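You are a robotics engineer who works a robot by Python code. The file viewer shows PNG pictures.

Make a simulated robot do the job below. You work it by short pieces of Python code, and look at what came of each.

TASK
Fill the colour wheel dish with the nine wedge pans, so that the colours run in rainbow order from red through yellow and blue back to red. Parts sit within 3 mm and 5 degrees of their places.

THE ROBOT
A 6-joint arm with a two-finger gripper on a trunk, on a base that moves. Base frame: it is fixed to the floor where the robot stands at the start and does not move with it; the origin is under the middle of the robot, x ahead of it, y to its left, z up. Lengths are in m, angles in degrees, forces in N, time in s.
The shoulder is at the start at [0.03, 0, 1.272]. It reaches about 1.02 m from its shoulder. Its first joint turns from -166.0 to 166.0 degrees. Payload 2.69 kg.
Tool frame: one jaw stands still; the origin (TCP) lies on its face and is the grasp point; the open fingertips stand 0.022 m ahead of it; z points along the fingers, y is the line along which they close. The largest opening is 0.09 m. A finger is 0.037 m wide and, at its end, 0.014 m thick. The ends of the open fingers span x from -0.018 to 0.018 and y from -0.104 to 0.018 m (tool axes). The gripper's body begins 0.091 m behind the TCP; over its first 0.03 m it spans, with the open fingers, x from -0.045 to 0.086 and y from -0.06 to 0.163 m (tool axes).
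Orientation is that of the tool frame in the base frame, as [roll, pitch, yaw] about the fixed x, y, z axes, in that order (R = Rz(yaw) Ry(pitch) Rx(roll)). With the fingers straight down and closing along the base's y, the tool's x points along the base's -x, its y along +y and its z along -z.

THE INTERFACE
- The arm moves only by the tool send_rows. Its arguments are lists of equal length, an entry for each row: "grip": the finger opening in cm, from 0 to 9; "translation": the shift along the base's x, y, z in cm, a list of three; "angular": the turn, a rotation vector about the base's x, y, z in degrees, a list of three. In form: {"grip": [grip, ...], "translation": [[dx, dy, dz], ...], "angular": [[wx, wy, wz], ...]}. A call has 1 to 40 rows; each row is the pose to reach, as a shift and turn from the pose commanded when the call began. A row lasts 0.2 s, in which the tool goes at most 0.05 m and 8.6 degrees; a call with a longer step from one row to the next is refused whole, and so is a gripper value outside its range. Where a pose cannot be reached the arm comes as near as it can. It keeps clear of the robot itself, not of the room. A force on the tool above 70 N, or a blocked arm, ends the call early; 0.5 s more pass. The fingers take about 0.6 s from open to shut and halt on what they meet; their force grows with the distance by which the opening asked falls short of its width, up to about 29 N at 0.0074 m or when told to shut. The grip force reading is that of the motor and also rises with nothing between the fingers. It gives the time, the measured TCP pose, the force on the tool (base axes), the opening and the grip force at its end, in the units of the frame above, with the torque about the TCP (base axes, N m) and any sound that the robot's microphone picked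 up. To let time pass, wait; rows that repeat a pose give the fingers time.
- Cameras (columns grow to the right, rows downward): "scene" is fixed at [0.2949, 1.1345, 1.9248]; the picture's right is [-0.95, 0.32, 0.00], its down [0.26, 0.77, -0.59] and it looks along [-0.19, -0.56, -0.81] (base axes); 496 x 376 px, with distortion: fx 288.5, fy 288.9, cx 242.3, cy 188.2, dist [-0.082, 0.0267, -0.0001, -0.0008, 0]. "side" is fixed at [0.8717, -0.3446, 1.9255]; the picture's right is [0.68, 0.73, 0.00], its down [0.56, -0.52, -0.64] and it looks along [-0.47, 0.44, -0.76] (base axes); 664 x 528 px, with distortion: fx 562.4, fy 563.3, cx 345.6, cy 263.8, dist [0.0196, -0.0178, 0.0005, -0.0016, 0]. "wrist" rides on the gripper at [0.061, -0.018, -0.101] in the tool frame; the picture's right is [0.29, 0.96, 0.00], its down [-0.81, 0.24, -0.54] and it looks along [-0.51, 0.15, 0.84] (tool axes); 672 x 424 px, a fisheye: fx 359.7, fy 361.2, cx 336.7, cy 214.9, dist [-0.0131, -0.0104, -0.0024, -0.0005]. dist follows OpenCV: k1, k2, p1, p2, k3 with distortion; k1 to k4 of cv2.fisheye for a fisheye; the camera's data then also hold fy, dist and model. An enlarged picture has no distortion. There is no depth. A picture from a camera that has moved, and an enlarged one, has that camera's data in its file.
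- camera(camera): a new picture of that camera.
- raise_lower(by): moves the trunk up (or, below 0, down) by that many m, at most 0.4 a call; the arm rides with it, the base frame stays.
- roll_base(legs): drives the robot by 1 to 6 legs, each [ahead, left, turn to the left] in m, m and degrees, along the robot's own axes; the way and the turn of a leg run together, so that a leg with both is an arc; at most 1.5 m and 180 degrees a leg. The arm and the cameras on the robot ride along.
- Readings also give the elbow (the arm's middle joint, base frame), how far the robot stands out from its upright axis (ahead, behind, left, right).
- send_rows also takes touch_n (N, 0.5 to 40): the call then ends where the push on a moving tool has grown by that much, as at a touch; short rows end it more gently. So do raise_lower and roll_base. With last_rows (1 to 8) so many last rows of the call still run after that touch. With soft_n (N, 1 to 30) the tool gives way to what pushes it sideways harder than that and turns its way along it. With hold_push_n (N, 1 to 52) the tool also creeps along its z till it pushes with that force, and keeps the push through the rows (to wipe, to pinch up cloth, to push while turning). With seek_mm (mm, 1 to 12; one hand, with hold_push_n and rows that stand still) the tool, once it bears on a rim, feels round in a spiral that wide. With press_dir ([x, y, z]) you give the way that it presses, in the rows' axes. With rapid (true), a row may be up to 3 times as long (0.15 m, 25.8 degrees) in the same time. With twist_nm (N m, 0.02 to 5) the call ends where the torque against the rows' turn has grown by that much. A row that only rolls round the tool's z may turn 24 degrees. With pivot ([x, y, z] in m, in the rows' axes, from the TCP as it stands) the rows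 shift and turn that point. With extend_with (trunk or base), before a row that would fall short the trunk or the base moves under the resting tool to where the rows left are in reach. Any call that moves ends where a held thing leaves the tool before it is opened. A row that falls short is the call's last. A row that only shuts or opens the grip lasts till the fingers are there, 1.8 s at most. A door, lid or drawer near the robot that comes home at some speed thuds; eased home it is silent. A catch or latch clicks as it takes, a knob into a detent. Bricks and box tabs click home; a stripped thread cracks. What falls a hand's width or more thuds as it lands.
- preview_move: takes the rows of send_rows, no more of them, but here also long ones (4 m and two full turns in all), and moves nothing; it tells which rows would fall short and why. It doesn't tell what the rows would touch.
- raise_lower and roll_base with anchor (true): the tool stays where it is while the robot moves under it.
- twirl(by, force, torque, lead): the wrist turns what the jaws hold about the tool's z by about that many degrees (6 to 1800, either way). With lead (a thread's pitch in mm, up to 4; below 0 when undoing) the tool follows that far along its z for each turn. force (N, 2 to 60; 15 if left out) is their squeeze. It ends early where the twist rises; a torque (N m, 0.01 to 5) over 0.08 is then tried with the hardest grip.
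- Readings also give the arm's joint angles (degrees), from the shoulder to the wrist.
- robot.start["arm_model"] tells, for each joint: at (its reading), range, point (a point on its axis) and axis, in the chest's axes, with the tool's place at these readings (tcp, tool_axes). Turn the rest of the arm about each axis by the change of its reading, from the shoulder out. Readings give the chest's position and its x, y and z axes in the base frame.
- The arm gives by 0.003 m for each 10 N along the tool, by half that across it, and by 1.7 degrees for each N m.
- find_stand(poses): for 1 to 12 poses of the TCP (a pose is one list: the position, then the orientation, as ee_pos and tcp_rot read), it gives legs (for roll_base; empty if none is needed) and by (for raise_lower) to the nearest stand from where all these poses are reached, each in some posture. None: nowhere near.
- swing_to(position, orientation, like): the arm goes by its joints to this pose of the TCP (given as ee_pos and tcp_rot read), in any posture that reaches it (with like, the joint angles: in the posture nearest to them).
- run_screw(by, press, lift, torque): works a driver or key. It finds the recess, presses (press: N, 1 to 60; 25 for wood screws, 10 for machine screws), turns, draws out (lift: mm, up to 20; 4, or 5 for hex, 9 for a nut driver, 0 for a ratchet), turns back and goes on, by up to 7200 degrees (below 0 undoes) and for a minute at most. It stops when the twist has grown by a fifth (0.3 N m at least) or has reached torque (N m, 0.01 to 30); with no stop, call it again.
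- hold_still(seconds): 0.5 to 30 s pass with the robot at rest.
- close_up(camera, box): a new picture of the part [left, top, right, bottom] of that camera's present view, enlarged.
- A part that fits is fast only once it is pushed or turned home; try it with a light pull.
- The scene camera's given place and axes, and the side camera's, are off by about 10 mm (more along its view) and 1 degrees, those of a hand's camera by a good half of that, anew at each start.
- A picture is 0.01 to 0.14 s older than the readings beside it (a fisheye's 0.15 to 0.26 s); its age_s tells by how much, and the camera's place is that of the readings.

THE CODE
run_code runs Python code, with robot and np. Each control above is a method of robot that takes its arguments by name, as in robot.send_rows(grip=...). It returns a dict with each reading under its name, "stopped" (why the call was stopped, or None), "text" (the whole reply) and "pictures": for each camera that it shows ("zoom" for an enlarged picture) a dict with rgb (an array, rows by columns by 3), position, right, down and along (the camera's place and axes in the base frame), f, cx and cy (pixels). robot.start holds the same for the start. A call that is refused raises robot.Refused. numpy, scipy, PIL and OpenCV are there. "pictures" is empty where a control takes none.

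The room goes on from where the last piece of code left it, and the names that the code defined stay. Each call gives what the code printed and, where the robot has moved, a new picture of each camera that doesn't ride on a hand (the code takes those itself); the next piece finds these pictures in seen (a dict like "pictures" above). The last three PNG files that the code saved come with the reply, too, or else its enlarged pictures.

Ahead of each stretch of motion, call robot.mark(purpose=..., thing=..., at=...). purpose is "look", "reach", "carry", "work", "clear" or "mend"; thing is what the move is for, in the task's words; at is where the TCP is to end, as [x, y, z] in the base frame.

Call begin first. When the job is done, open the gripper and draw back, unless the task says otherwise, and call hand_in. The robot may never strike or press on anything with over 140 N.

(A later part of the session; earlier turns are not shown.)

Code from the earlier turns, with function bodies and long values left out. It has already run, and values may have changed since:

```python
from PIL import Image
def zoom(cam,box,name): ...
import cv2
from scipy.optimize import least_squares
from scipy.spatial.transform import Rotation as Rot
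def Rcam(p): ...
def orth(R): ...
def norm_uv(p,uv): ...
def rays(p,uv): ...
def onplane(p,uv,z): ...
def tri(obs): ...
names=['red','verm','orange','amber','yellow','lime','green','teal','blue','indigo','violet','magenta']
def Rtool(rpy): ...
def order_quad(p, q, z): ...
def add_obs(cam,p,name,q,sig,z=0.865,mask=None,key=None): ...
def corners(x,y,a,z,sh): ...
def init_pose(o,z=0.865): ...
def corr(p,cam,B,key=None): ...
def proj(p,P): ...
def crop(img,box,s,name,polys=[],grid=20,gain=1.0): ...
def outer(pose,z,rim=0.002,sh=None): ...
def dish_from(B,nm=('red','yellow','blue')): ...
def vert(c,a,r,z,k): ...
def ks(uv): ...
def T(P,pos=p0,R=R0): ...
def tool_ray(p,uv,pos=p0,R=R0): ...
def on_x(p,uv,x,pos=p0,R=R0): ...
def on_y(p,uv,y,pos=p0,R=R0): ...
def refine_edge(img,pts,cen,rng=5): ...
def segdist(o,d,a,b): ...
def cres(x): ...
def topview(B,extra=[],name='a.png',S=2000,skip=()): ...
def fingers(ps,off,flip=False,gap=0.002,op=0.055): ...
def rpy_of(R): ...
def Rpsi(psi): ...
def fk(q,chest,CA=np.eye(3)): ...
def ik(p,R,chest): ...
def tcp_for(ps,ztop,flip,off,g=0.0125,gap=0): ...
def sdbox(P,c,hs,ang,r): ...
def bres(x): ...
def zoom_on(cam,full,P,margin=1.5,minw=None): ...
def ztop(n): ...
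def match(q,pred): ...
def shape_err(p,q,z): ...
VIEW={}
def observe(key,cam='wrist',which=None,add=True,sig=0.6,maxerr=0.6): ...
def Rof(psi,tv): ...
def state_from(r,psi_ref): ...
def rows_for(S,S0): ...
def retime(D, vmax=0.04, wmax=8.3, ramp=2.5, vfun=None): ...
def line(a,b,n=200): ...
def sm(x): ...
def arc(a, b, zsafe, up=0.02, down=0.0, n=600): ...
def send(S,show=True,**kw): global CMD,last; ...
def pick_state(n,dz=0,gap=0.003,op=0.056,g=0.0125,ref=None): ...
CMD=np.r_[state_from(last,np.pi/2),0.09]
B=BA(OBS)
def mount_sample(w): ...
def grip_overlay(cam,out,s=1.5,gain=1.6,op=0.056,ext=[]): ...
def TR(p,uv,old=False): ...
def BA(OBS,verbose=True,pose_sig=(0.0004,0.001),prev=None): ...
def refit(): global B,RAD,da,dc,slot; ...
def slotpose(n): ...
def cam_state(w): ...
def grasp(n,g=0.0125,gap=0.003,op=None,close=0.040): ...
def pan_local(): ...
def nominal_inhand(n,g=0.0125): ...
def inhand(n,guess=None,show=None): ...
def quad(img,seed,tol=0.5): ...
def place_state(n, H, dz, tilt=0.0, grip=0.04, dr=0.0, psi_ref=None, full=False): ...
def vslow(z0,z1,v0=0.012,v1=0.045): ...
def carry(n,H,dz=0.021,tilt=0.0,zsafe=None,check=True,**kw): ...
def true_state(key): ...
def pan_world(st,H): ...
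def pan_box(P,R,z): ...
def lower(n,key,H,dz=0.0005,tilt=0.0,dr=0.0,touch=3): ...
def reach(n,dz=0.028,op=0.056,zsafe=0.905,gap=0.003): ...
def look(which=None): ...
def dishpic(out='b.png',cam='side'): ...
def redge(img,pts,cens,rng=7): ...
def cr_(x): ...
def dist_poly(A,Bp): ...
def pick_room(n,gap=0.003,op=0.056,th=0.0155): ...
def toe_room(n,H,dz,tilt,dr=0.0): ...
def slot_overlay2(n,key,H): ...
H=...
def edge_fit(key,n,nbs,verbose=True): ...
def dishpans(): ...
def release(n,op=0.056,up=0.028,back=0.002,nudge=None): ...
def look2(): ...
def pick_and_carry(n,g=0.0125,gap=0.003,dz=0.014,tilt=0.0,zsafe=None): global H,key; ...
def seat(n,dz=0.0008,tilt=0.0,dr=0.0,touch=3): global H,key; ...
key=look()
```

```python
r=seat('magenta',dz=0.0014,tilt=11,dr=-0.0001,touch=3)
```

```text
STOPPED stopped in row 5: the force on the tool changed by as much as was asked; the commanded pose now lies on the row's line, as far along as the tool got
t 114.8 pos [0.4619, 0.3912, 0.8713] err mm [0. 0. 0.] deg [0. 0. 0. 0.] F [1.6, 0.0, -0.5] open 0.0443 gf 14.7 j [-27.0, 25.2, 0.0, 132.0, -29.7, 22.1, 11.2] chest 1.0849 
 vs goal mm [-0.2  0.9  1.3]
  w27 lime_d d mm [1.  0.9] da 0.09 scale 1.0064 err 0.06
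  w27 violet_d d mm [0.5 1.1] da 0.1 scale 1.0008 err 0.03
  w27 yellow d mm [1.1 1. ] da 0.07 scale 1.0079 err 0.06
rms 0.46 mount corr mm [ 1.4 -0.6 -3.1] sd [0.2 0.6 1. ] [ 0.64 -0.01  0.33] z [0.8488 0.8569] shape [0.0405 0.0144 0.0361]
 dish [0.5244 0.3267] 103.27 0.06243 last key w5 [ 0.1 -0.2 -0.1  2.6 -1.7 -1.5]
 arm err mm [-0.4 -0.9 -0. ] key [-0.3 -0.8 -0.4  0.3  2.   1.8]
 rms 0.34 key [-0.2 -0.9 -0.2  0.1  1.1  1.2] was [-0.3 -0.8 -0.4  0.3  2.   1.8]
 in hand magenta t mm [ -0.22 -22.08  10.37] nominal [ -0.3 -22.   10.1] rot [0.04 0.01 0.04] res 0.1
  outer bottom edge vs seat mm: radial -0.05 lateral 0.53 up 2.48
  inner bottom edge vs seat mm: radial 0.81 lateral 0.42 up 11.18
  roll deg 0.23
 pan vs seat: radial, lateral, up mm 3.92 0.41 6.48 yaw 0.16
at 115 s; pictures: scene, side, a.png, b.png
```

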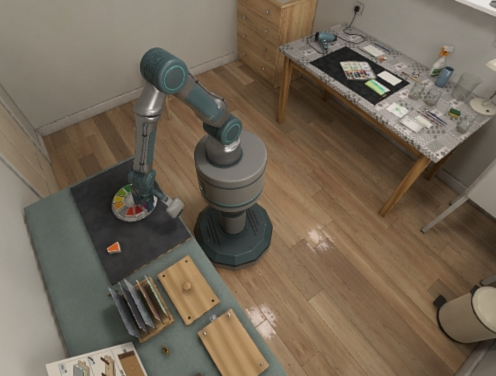

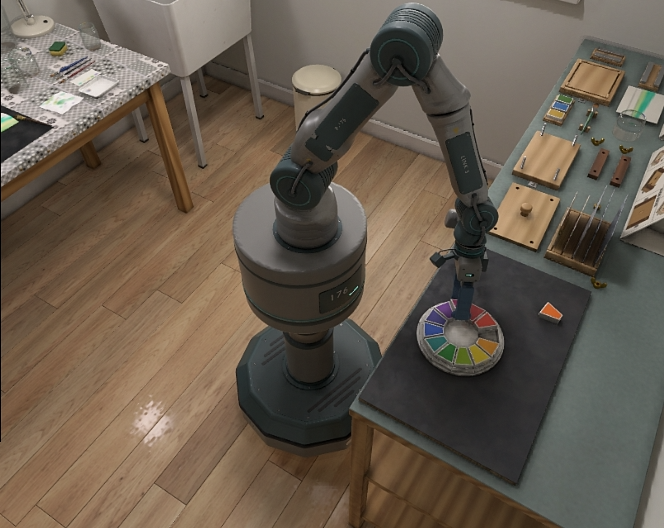

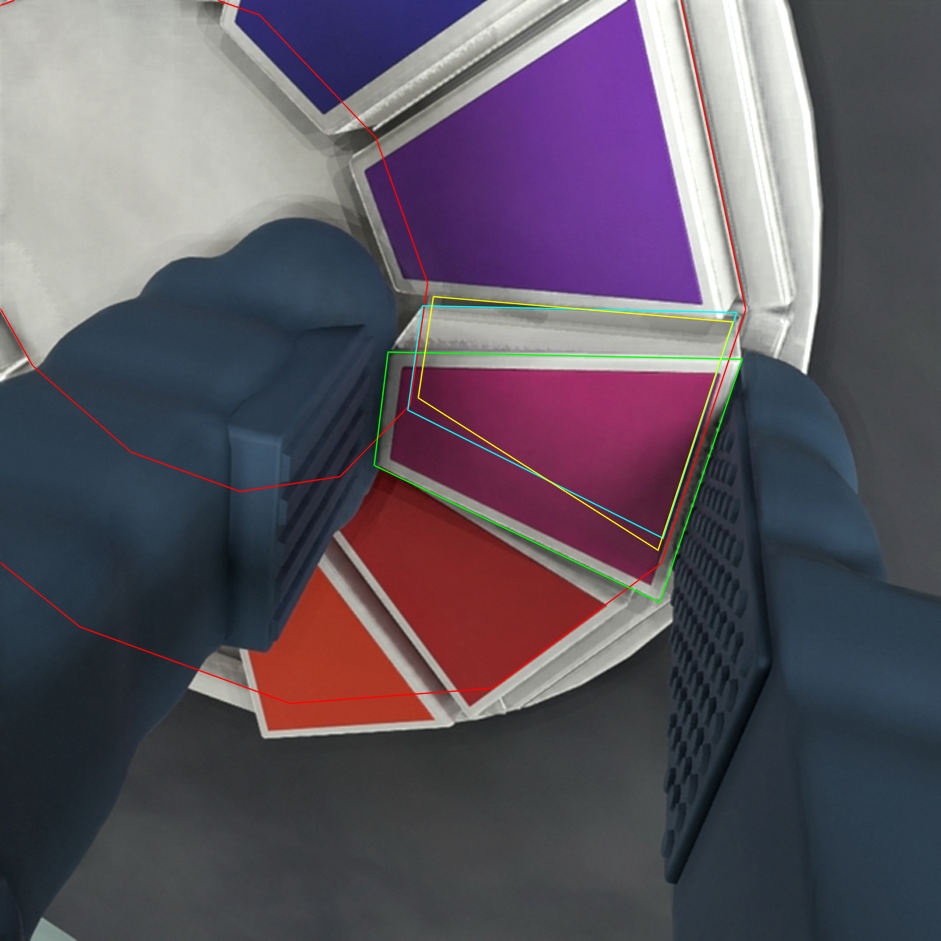

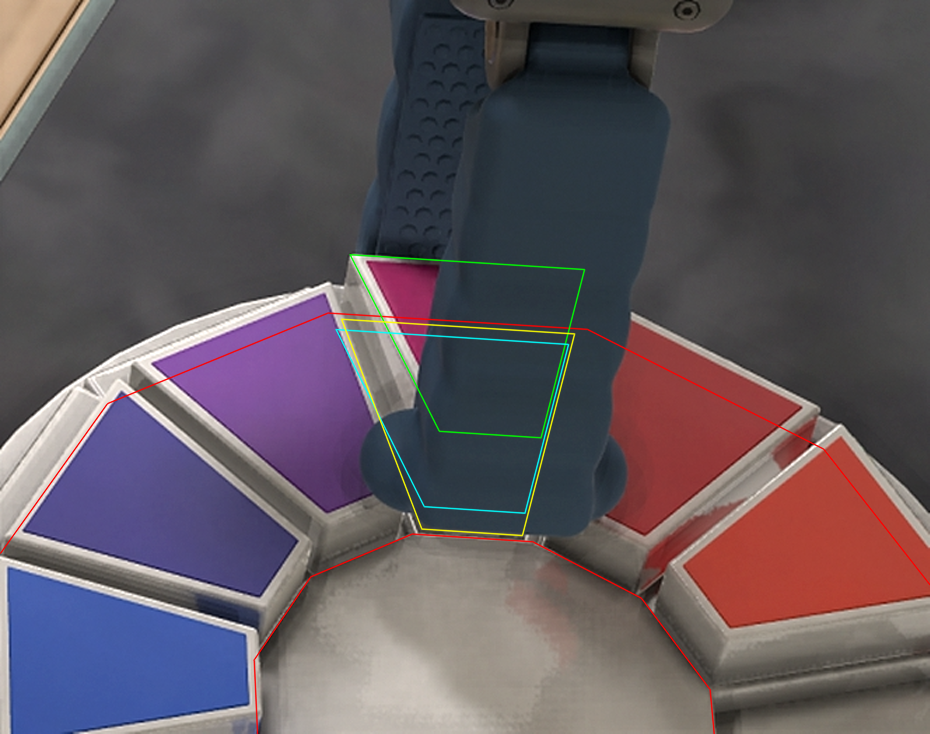

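```python
CMD[:7]=true_state(key); release('magenta',nudge=(-0.0001,-0.00045,-0.0005))
fc=corr(robot.camera(camera='wrist')['pictures']['wrist'],'wrist',B); z=zoom_on('wrist',fc,outer(slotpose('magenta'),B['zd']),margin=2.5); Image.fromarray(z['rgb']).save('a.png')
observe('t2',which=['magenta_d','violet_d','red'],add=False); dishpic('c.png','side')
```

```text
t 117.7 pos [0.4576, 0.3987, 0.8977] err mm [0.1 1.3 1.8] deg [ 0.01  0.3  -0.12  0.  ] F [0.3, 0.2, 0.5] open 0.0556 gf 0.0 j [-28.0, 21.2, 0.0, 131.9, -25.0, 25.6, 7.0] chest 1.085 
  t2 magenta_d d mm [-0.   0.2] da -0.1 scale 1.0023 err 0.01
  t2 violet_d d mm [-0.1  0.7] da 0.1 scale 1.0032 err 0.01
  t2 red d mm [0.1 0.8] da 0.07 scale 1.0014 err 0.03
at 118 s; pictures: scene, side, a.png, c.png
```

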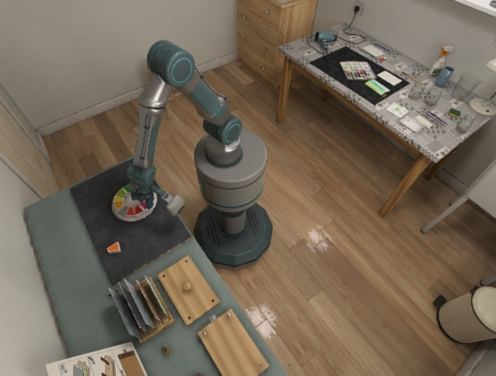

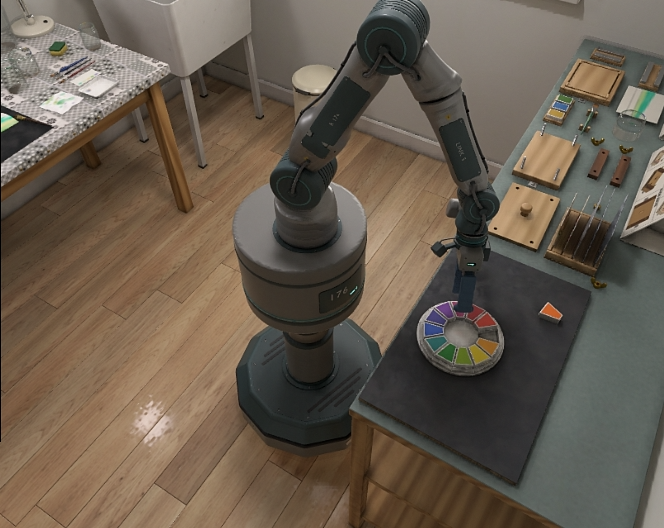

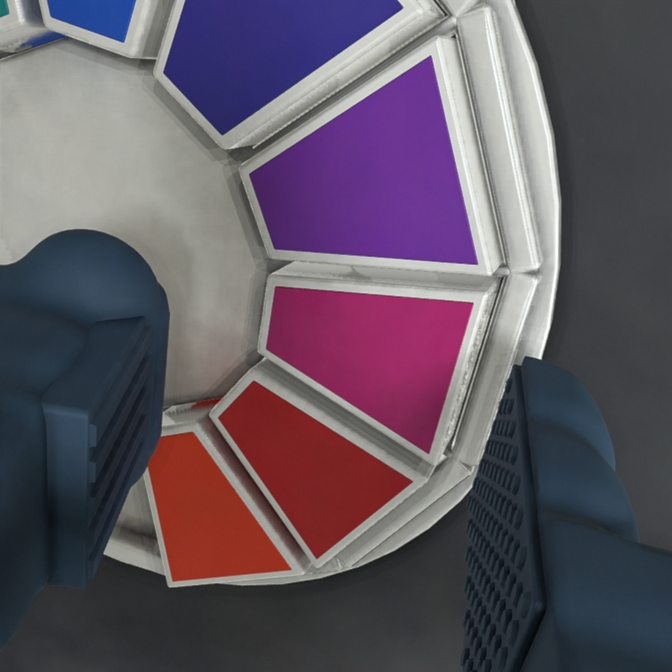

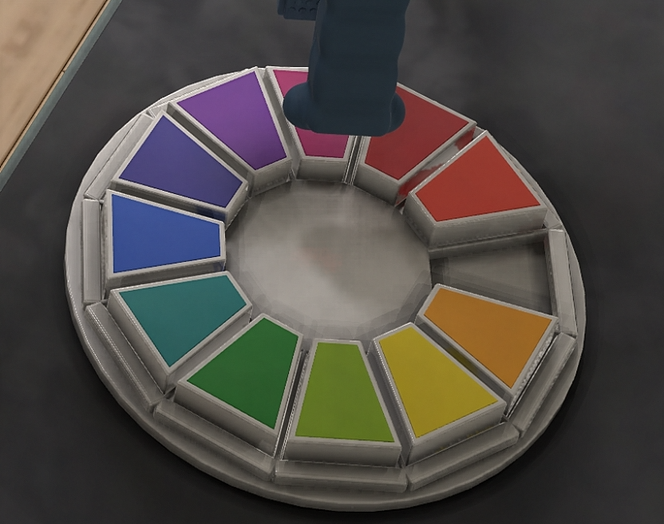

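```python
reach('orange',dz=0.026,zsafe=0.905); key=look(); observe('s9',cam='side',which=['magenta_d','amber_d','verm_d','red','violet_d'],add=True); refit()
Image.fromarray(VIEW[key]['rgb']).save('a.png'); dishpic()
```

```text
rows 9 psi [133.4 186. ]
t 119.8 pos [0.6045, 0.5298, 0.8847] err mm [-0.2  1.5  0.4] deg [-0.26  0.18  0.22  0.  ] F [0.9, 0.4, 0.1] open 0.0556 gf 0.1 j [-28.2, 41.6, 0.0, 93.3, 0.3, 45.1, -67.9] chest 1.0838 
  w28 orange d mm [0.4 0.9] da 0.09 scale 0.9921 err 0.02
rms 0.46 mount corr mm [ 1.5 -0.6 -3.2] sd [0.2 0.6 1. ] [ 0.64 -0.01  0.34] z [0.8487 0.8569] shape [0.0406 0.0144 0.0362]
 dish [0.5244 0.3268] 103.27 0.06246 last key w5 [ 0.  -0.2 -0.   2.6 -1.8 -1.6]
 arm err mm [-1.1  0.1  1.6] key [ 0.6 -0.1 -1.3  0.9  0.4  1.3]
  s9 magenta_d d mm [ 0.  -0.5] da -0.26 scale 1.0029 err 0.04
  s9 amber_d d mm [-0.  0.] da -0.03 scale 1.001 err 0.04
  s9 verm_d d mm [ 0.  -0.1] da -0.0 scale 1.0004 err 0.07
  s9 red d mm [-0.  -0.1] da -0.0 scale 1.002 err 0.05
  s9 violet_d d mm [-0.  -0.1] da -0.01 scale 1.0013 err 0.02
rms 0.46 mount corr mm [ 1.5 -0.6 -3.2] sd [0.2 0.6 1. ] [ 0.64 -0.01  0.34] z [0.8487 0.8569] shape [0.0406 0.0144 0.0362]
 dish [0.5244 0.3268] 103.27 0.06246 last key w5 [ 0.  -0.2 -0.   2.6 -1.8 -1.6]
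at 120 s; pictures: scene, side, a.png, b.png
```

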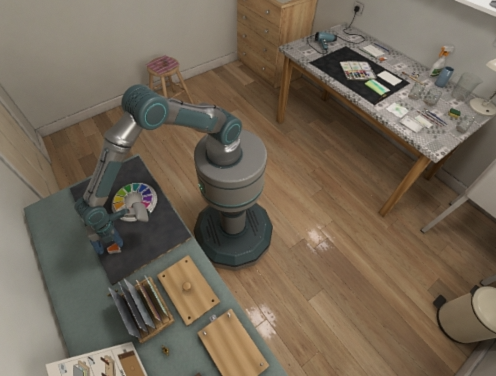

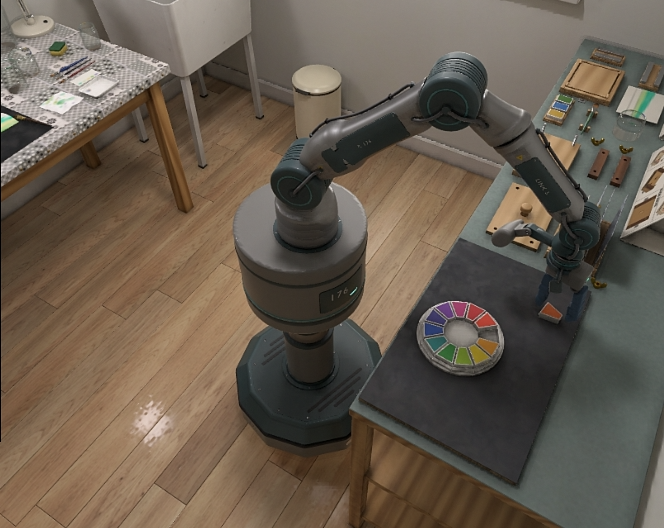

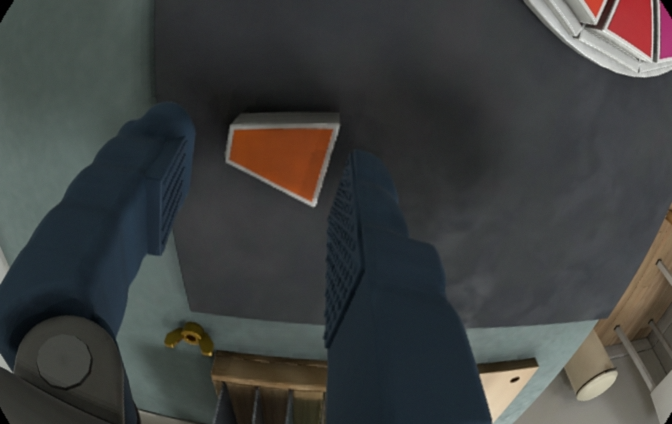

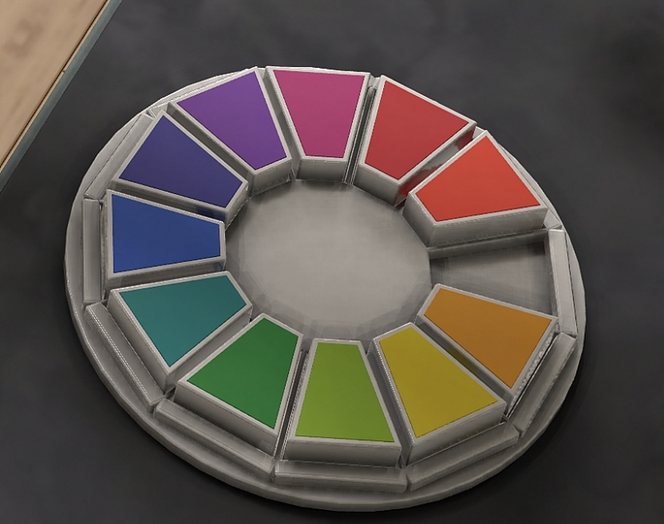

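```python
CMD[:7]=true_state(key)
if pick_and_carry('orange',g=0.0119,gap=0.003,dz=0.012,tilt=11):
    for dz in (0.0015,0.002,0.0025,0.003): print(dz,toe_room('orange',H,dz,11,0))
```

```text
t 121.3 pos [0.6064, 0.5297, 0.8575] err mm [ 1.6  1.2 -1.3] deg [ 0.03  0.21 -0.08  0.  ] F [1.1, 0.4, 0.7] open 0.0556 gf 0.0 j [-28.2, 44.0, 0.0, 93.6, 0.2, 42.0, -68.0] chest 1.0837 
t 122.5 pos [0.608, 0.53, 0.8583] err mm [ 0.5  1.2 -0.5] deg [-0.07  0.1   0.01  0.  ] F [-0.6, 0.1, 0.7] open 0.0441 gf 14.1 j [-28.2, 44.4, 0.0, 92.9, 0.2, 42.5, -68.0] chest 1.0837 
 in hand orange t mm [  0.57 -22.07   8.62] nominal [  0.  -22.2   9.5] rot [-0.    0.09 -0.01] res 0.1
rows 22 psi [186.   43.3]
t 127.4 pos [0.5906, 0.3874, 0.8772] err mm [ 0.6 -0.4  0.2] deg [ 0.51 -0.64 -0.05  0.  ] F [0.6, -0.4, -0.3] open 0.0441 gf 13.2 j [-17.9, 40.0, 0.0, 99.0, -7.0, 51.0, 69.0] chest 1.0849 
  w29 blue d mm [-1.3 -0.5] da -0.01 scale 1.0081 err 0.07
  w29 teal_d d mm [-1.1 -0.4] da -0.01 scale 1.0064 err 0.06
  w29 verm_d d mm [-0.7  0.2] da -0.06 scale 1.0044 err 0.01
rms 0.45 mount corr mm [ 1.5 -0.6 -3.1] sd [0.2 0.6 1. ] [ 0.64 -0.01  0.34] z [0.8487 0.8568] shape [0.0406 0.0144 0.0362]
 dish [0.5244 0.3268] 103.27 0.06246 last key w5 [ 0.  -0.2 -0.   2.7 -1.9 -1.5]
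 arm err mm [-0.2 -0.8  0. ] key [-0.2  0.   0.6 -2.8  2.2 -0.2]
 rms 0.36 key [-0.1  0.   0.9 -2.4  1.2 -0.5] was [-0.2  0.   0.6 -2.8  2.2 -0.2]
 in hand orange t mm [  0.52 -22.07   8.8 ] nominal [  0.6 -22.1   8.6] rot [ 0.04 -0.07  0.03] res 0.2
  outer bottom edge vs seat mm: radial -0.90 lateral -0.82 up 11.71
  inner bottom edge vs seat mm: radial -0.04 lateral -1.09 up 20.41
  roll deg -0.48
 pan vs seat: radial, lateral, up mm 3.06 -0.78 15.71 yaw 0.35
0.0015 (array([0.4, 0.1]), np.float64(-0.6))
0.002 (array([0.8, 0.6]), np.float64(-0.1))
0.0025 (array([1.3, 1.1]), np.float64(0.4))
0.003 (array([1.7, 1.5]), np.float64(0.9))
at 127 s; pictures: scene, side, a.png, b.png
```

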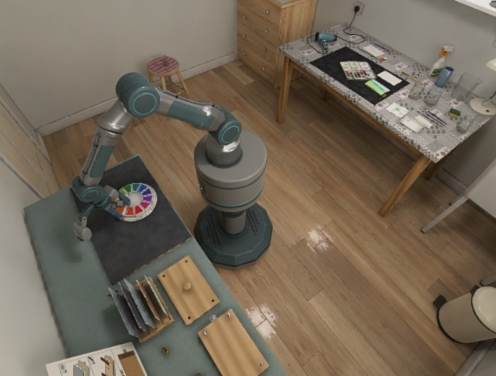

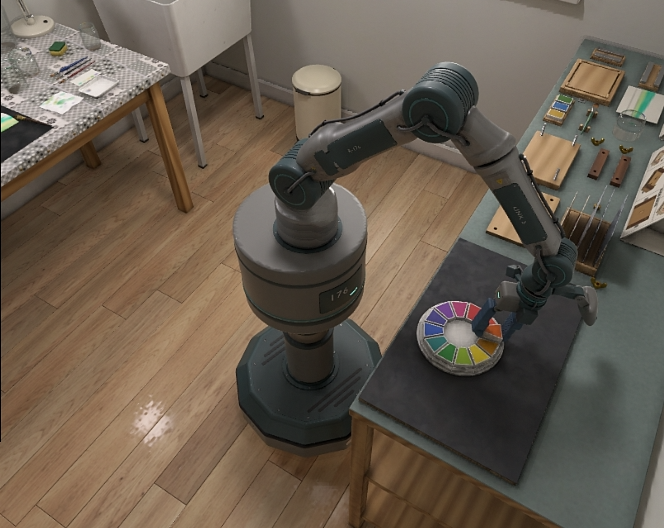

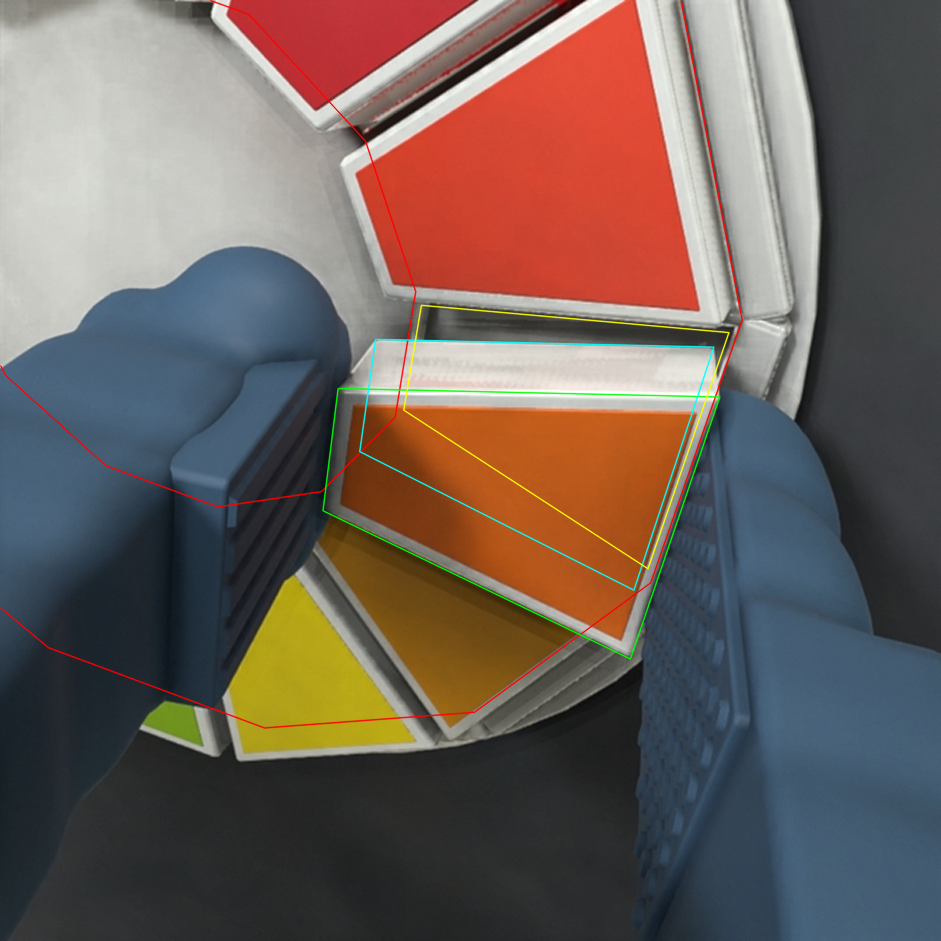

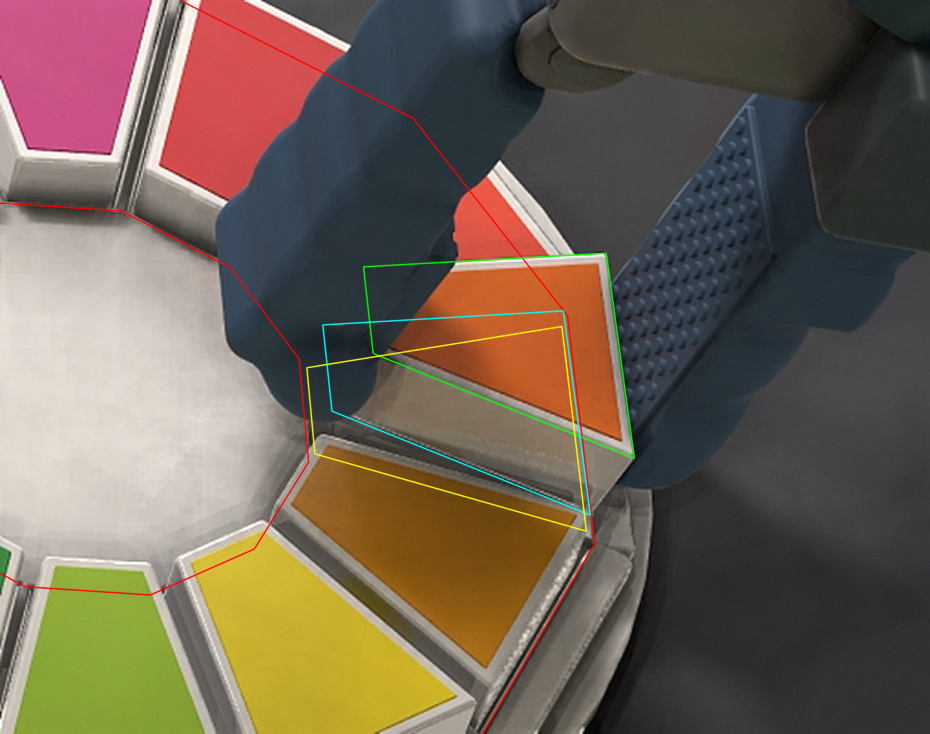

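```python
r=seat('orange',dz=0.0026,tilt=11.3,dr=-0.0001,touch=3)
```

```text
STOPPED stopped in row 4: the force on the tool changed by as much as was asked; the commanded pose now lies on the row's line, as far along as the tool got
t 128.9 pos [0.59, 0.3875, 0.8679] err mm [0. 0. 0.] deg [0. 0. 0. 0.] F [0.0, -1.0, 0.2] open 0.0441 gf 14.6 j [-17.6, 41.1, 0.0, 98.7, -6.1, 50.6, 68.8] chest 1.0848 
 vs goal mm [ 0.6 -0.9  0.3]
  w30 blue d mm [ 0.  -0.8] da 0.09 scale 1.0036 err 0.07
  w30 teal_d d mm [ 0.1 -0.7] da 0.07 scale 1.0035 err 0.06
  w30 verm_d d mm [ 0.1 -0.5] da 0.05 scale 0.9997 err 0.02
rms 0.45 mount corr mm [ 1.5 -0.6 -3.1] sd [0.2 0.6 1. ] [ 0.63 -0.01  0.35] z [0.8487 0.8568] shape [0.0406 0.0144 0.0362]
 dish [0.5244 0.3268] 103.26 0.06246 last key w5 [ 0.  -0.2 -0.   2.7 -1.9 -1.6]
 arm err mm [-0.1  0.5  0.1] key [ 0.1 -0.4 -0.3 -1.5  1.3  1.4]
 rms 0.42 key [ 0.2 -0.4 -0.1 -1.2  0.6  1.1] was [ 0.1 -0.4 -0.3 -1.5  1.3  1.4]
 in hand orange t mm [  0.54 -22.07   8.8 ] nominal [  0.5 -22.1   8.8] rot [ 0.01 -0.02  0.01] res 0.2
  outer bottom edge vs seat mm: radial -0.06 lateral -0.55 up 2.80
  inner bottom edge vs seat mm: radial 0.79 lateral -0.37 up 11.49
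  roll deg 0.24
 pan vs seat: radial, lateral, up mm 3.89 -0.55 6.8 yaw -0.24
at 129 s; pictures: scene, side, a.png, b.png
```

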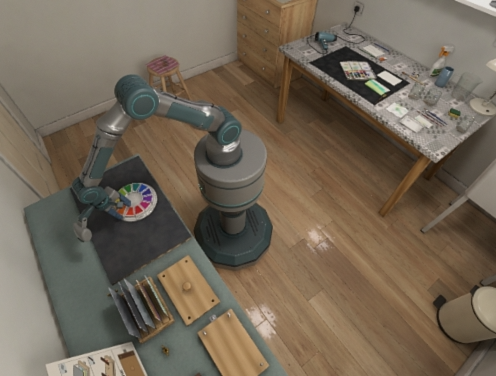

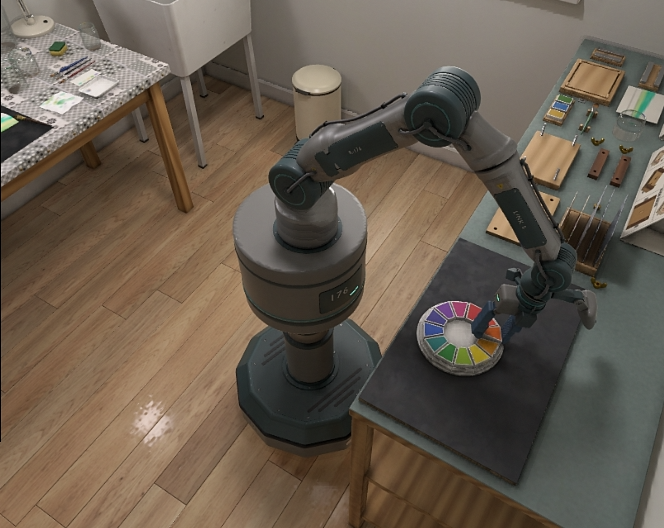

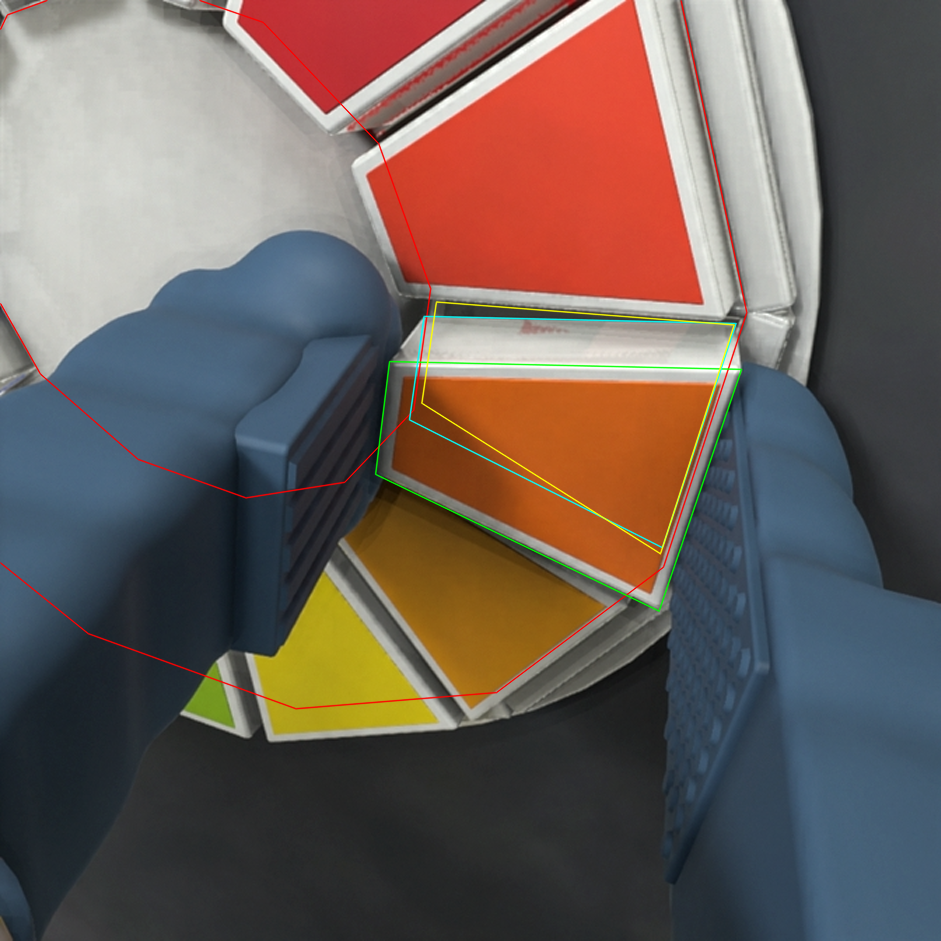

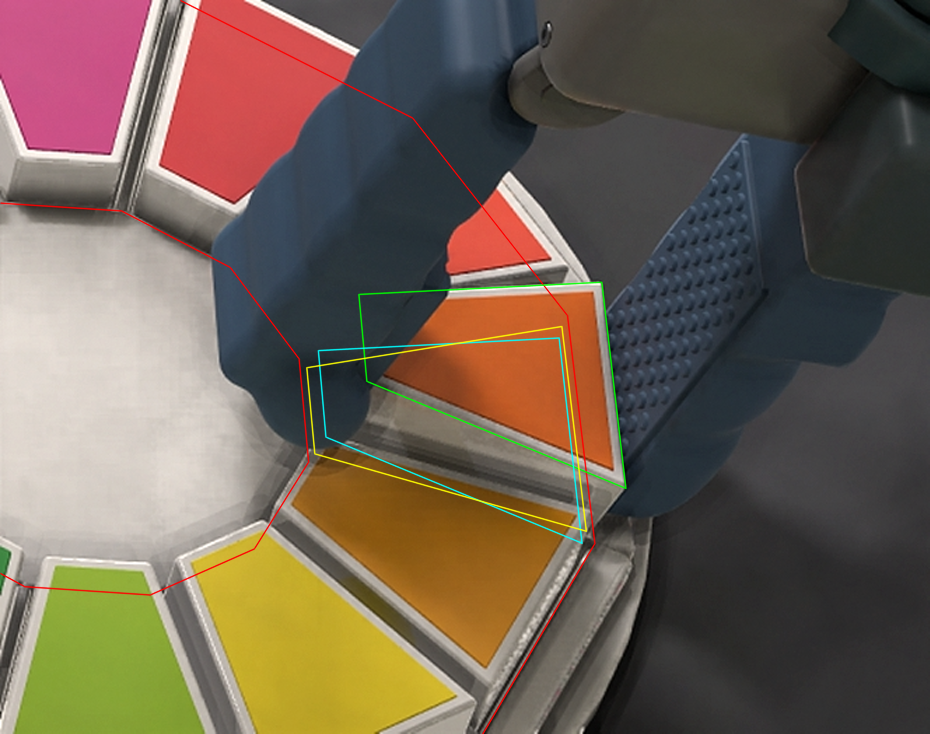

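```python
CMD[:7]=true_state(key); release('orange',nudge=(-0.0001,0.00045,0.0))
fc=corr(robot.camera(camera='wrist')['pictures']['wrist'],'wrist',B); z=zoom_on('wrist',fc,outer(slotpose('orange'),B['zd']),margin=2.5); Image.fromarray(z['rgb']).save('a.png')
observe('t3',which=['orange_d','verm_d','amber_d'],add=False); dishpic('c.png','side')
```

```text
t 131.9 pos [0.5954, 0.3936, 0.8974] err mm [-0.3  1.   2.4] deg [-0.1  -0.19  0.16  0.  ] F [0.5, -0.5, -0.1] open 0.0561 gf 0.1 j [-18.0, 39.2, 0.0, 96.8, -5.8, 54.4, 68.7] chest 1.0849 
  t3 orange_d d mm [-0.2 -0.3] da 0.01 scale 1.0112 err 0.01
  t3 verm_d d mm [-0.4 -0.4] da -0.03 scale 1.0114 err 0.01
  t3 amber_d d mm [ 0.2 -0.9] da 0.02 scale 1.0124 err 0.05
at 132 s; pictures: scene, side, a.png, c.png
```

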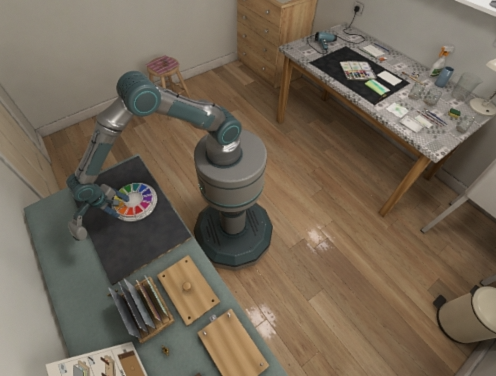

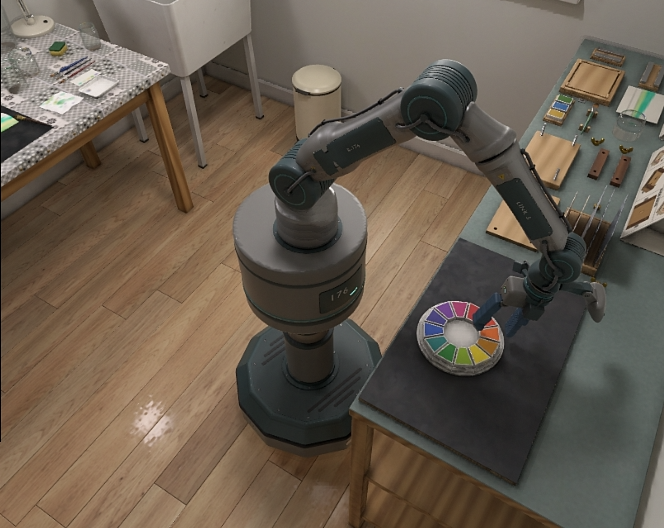

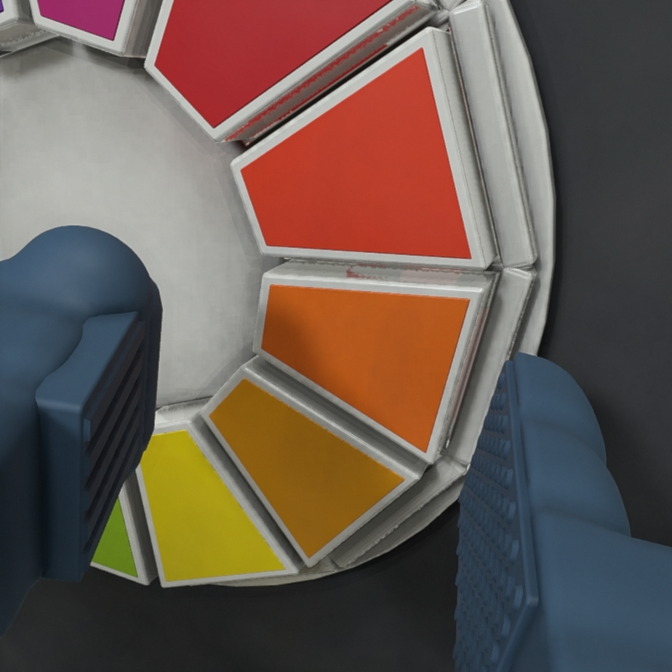

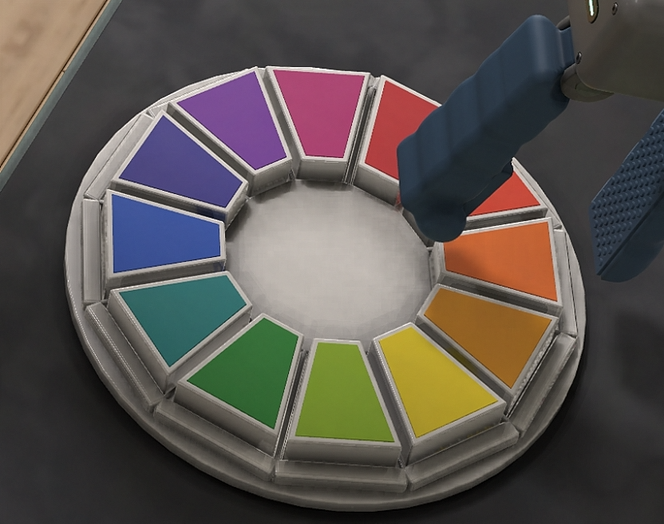

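```python
b=np.r_[0.62,0.42,1.05,CMD[3],0,0,0,0.09]
robot.mark(purpose='clear',thing='colour wheel dish',at=[float(v) for v in b[:3]])
send(retime(line(CMD,b)))
fs={c:corr(robot.camera(camera=c)['pictures'][c],c,B) for c in ('side','scene')}
for n in names:
    sp=slotpose(n); P=corners(*sp,B['zd'],B['sh']); ob=[]; hue=None
    for c in ('side','scene'):
        z=corr(zoom_on(c,fs[c],P),c,B); pred=proj(z,P); q=quad(z['rgb'],pred.mean(0))
        if q is None: continue
        q=match(q,pred)
        if np.abs(q-pred).max()<8: ob.append((z,q))
        if c=='side': x,y=pred.mean(0).astype(int); hue=float(cv2.cvtColor(z['rgb'][y-4:y+5,x-4:x+5].mean((0,1)).astype(np.uint8)[None,None],cv2.COLOR_RGB2HSV_FULL)[0,0,0])*360/256
    def r(x):
        R=Rot.from_rotvec(x[3:]).as_matrix(); Pp=(P-P.mean(0))@R.T+P.mean(0)+x[:3]
        return np.concatenate([(proj(z,Pp)-q).ravel() for z,q in ob])
    s=least_squares(r,np.zeros(6),x_scale=0.001)
    print('%-8s views %d hue %3.0f  offset mm %s  turn deg %s'%(n,len(ob),hue,(s.x[:3]*1000).round(1),np.degrees(s.x[3:]).round(1)))
dishpic('a.png','side'); dishpic('b.png','scene')
a0=robot.start['pictures']['side']['rgb']; a1=fs['side']['rgb']
Image.fromarray(cv2.resize(np.concatenate([a0[20:320,440:],a1[20:320,440:]],1),None,fx=2,fy=2,interpolation=cv2.INTER_CUBIC)).save('c.png')
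```

```text
t 133.6 pos [0.6201, 0.4209, 1.0495] err mm [ 0.1  0.9 -0.5] deg [-0.02 -0.2   0.22  0.  ] F [0.6, -0.5, -0.2] open 0.088 gf 0.0 j [-18.0, 26.2, 0.0, 91.8, -0.2, 62.1, 65.0] chest 1.0848 
red      views 2 hue   0  offset mm [-0.1  0.1 -0.2]  turn deg [ 0.3 -0.1 -0. ]
verm     views 2 hue   7  offset mm [ 0.2  0.2 -0. ]  turn deg [ 0.2  0.1 -0. ]
orange   views 2 hue  20  offset mm [-0.3  0.4 -0.2]  turn deg [0.2 0.1 0. ]
amber    views 2 hue  35  offset mm [-0.5 -0.4 -0.1]  turn deg [0.4 0.2 0. ]
yellow   views 2 hue  51  offset mm [-0.1  0.1 -0.1]  turn deg [ 0.3  0.  -0. ]
lime     views 2 hue  75  offset mm [-0.1 -0.3 -0. ]  turn deg [0.2 0.  0.1]
green    views 2 hue 121  offset mm [ 0.3  0.1 -0. ]  turn deg [ 0.2 -0.  -0.2]
teal     views 2 hue 179  offset mm [ 0.2 -0.6  0. ]  turn deg [0.2 0.3 0. ]
blue     views 2 hue 225  offset mm [-0.1  0.1 -0. ]  turn deg [ 0.2  0.2 -0. ]
indigo   views 2 hue 248  offset mm [0.4 0.3 0.1]  turn deg [0.3 0.1 0.2]
violet   views 2 hue 278  offset mm [-0.3  0.3 -0. ]  turn deg [ 0.2  0.1 -0.2]
magenta  views 2 hue 335  offset mm [ 0.  -0.6 -0.1]  turn deg [ 0.3  0.3 -0.1]
at 134 s; pictures: scene, side, a.png, b.png, c.png
```

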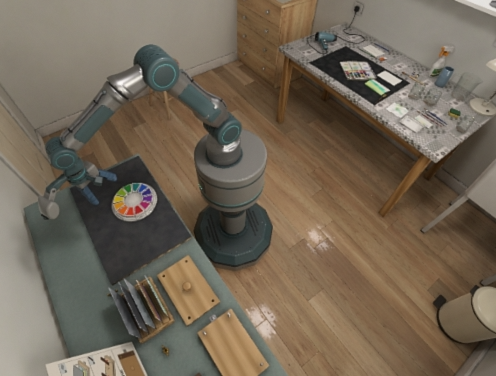

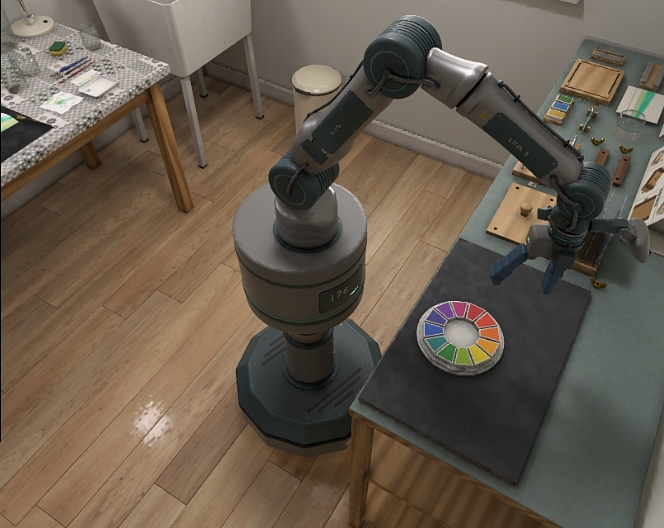

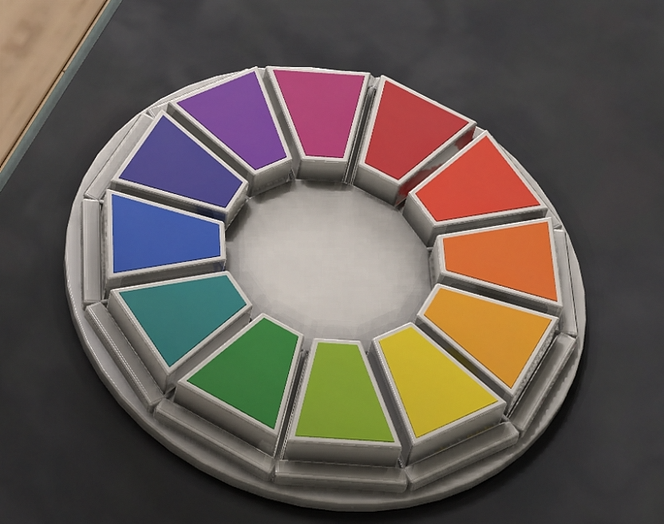

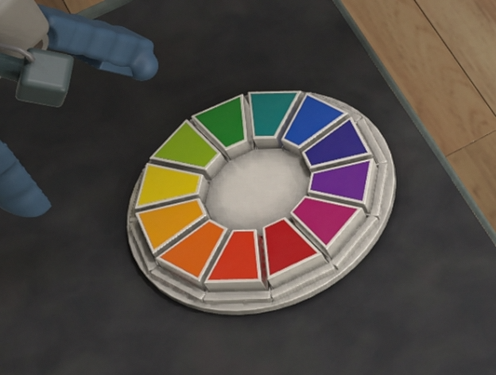

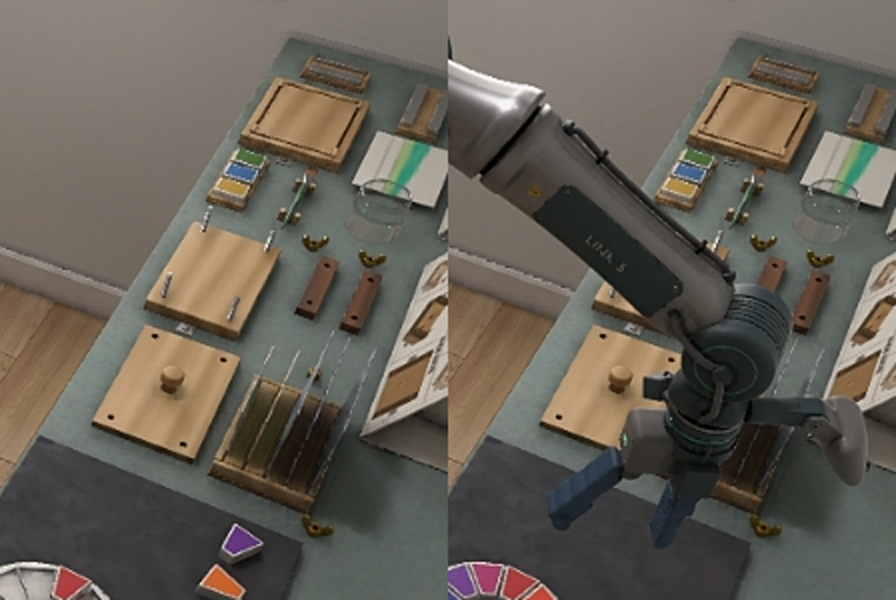

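Request:
hand_in()

```text
Handed in.
```

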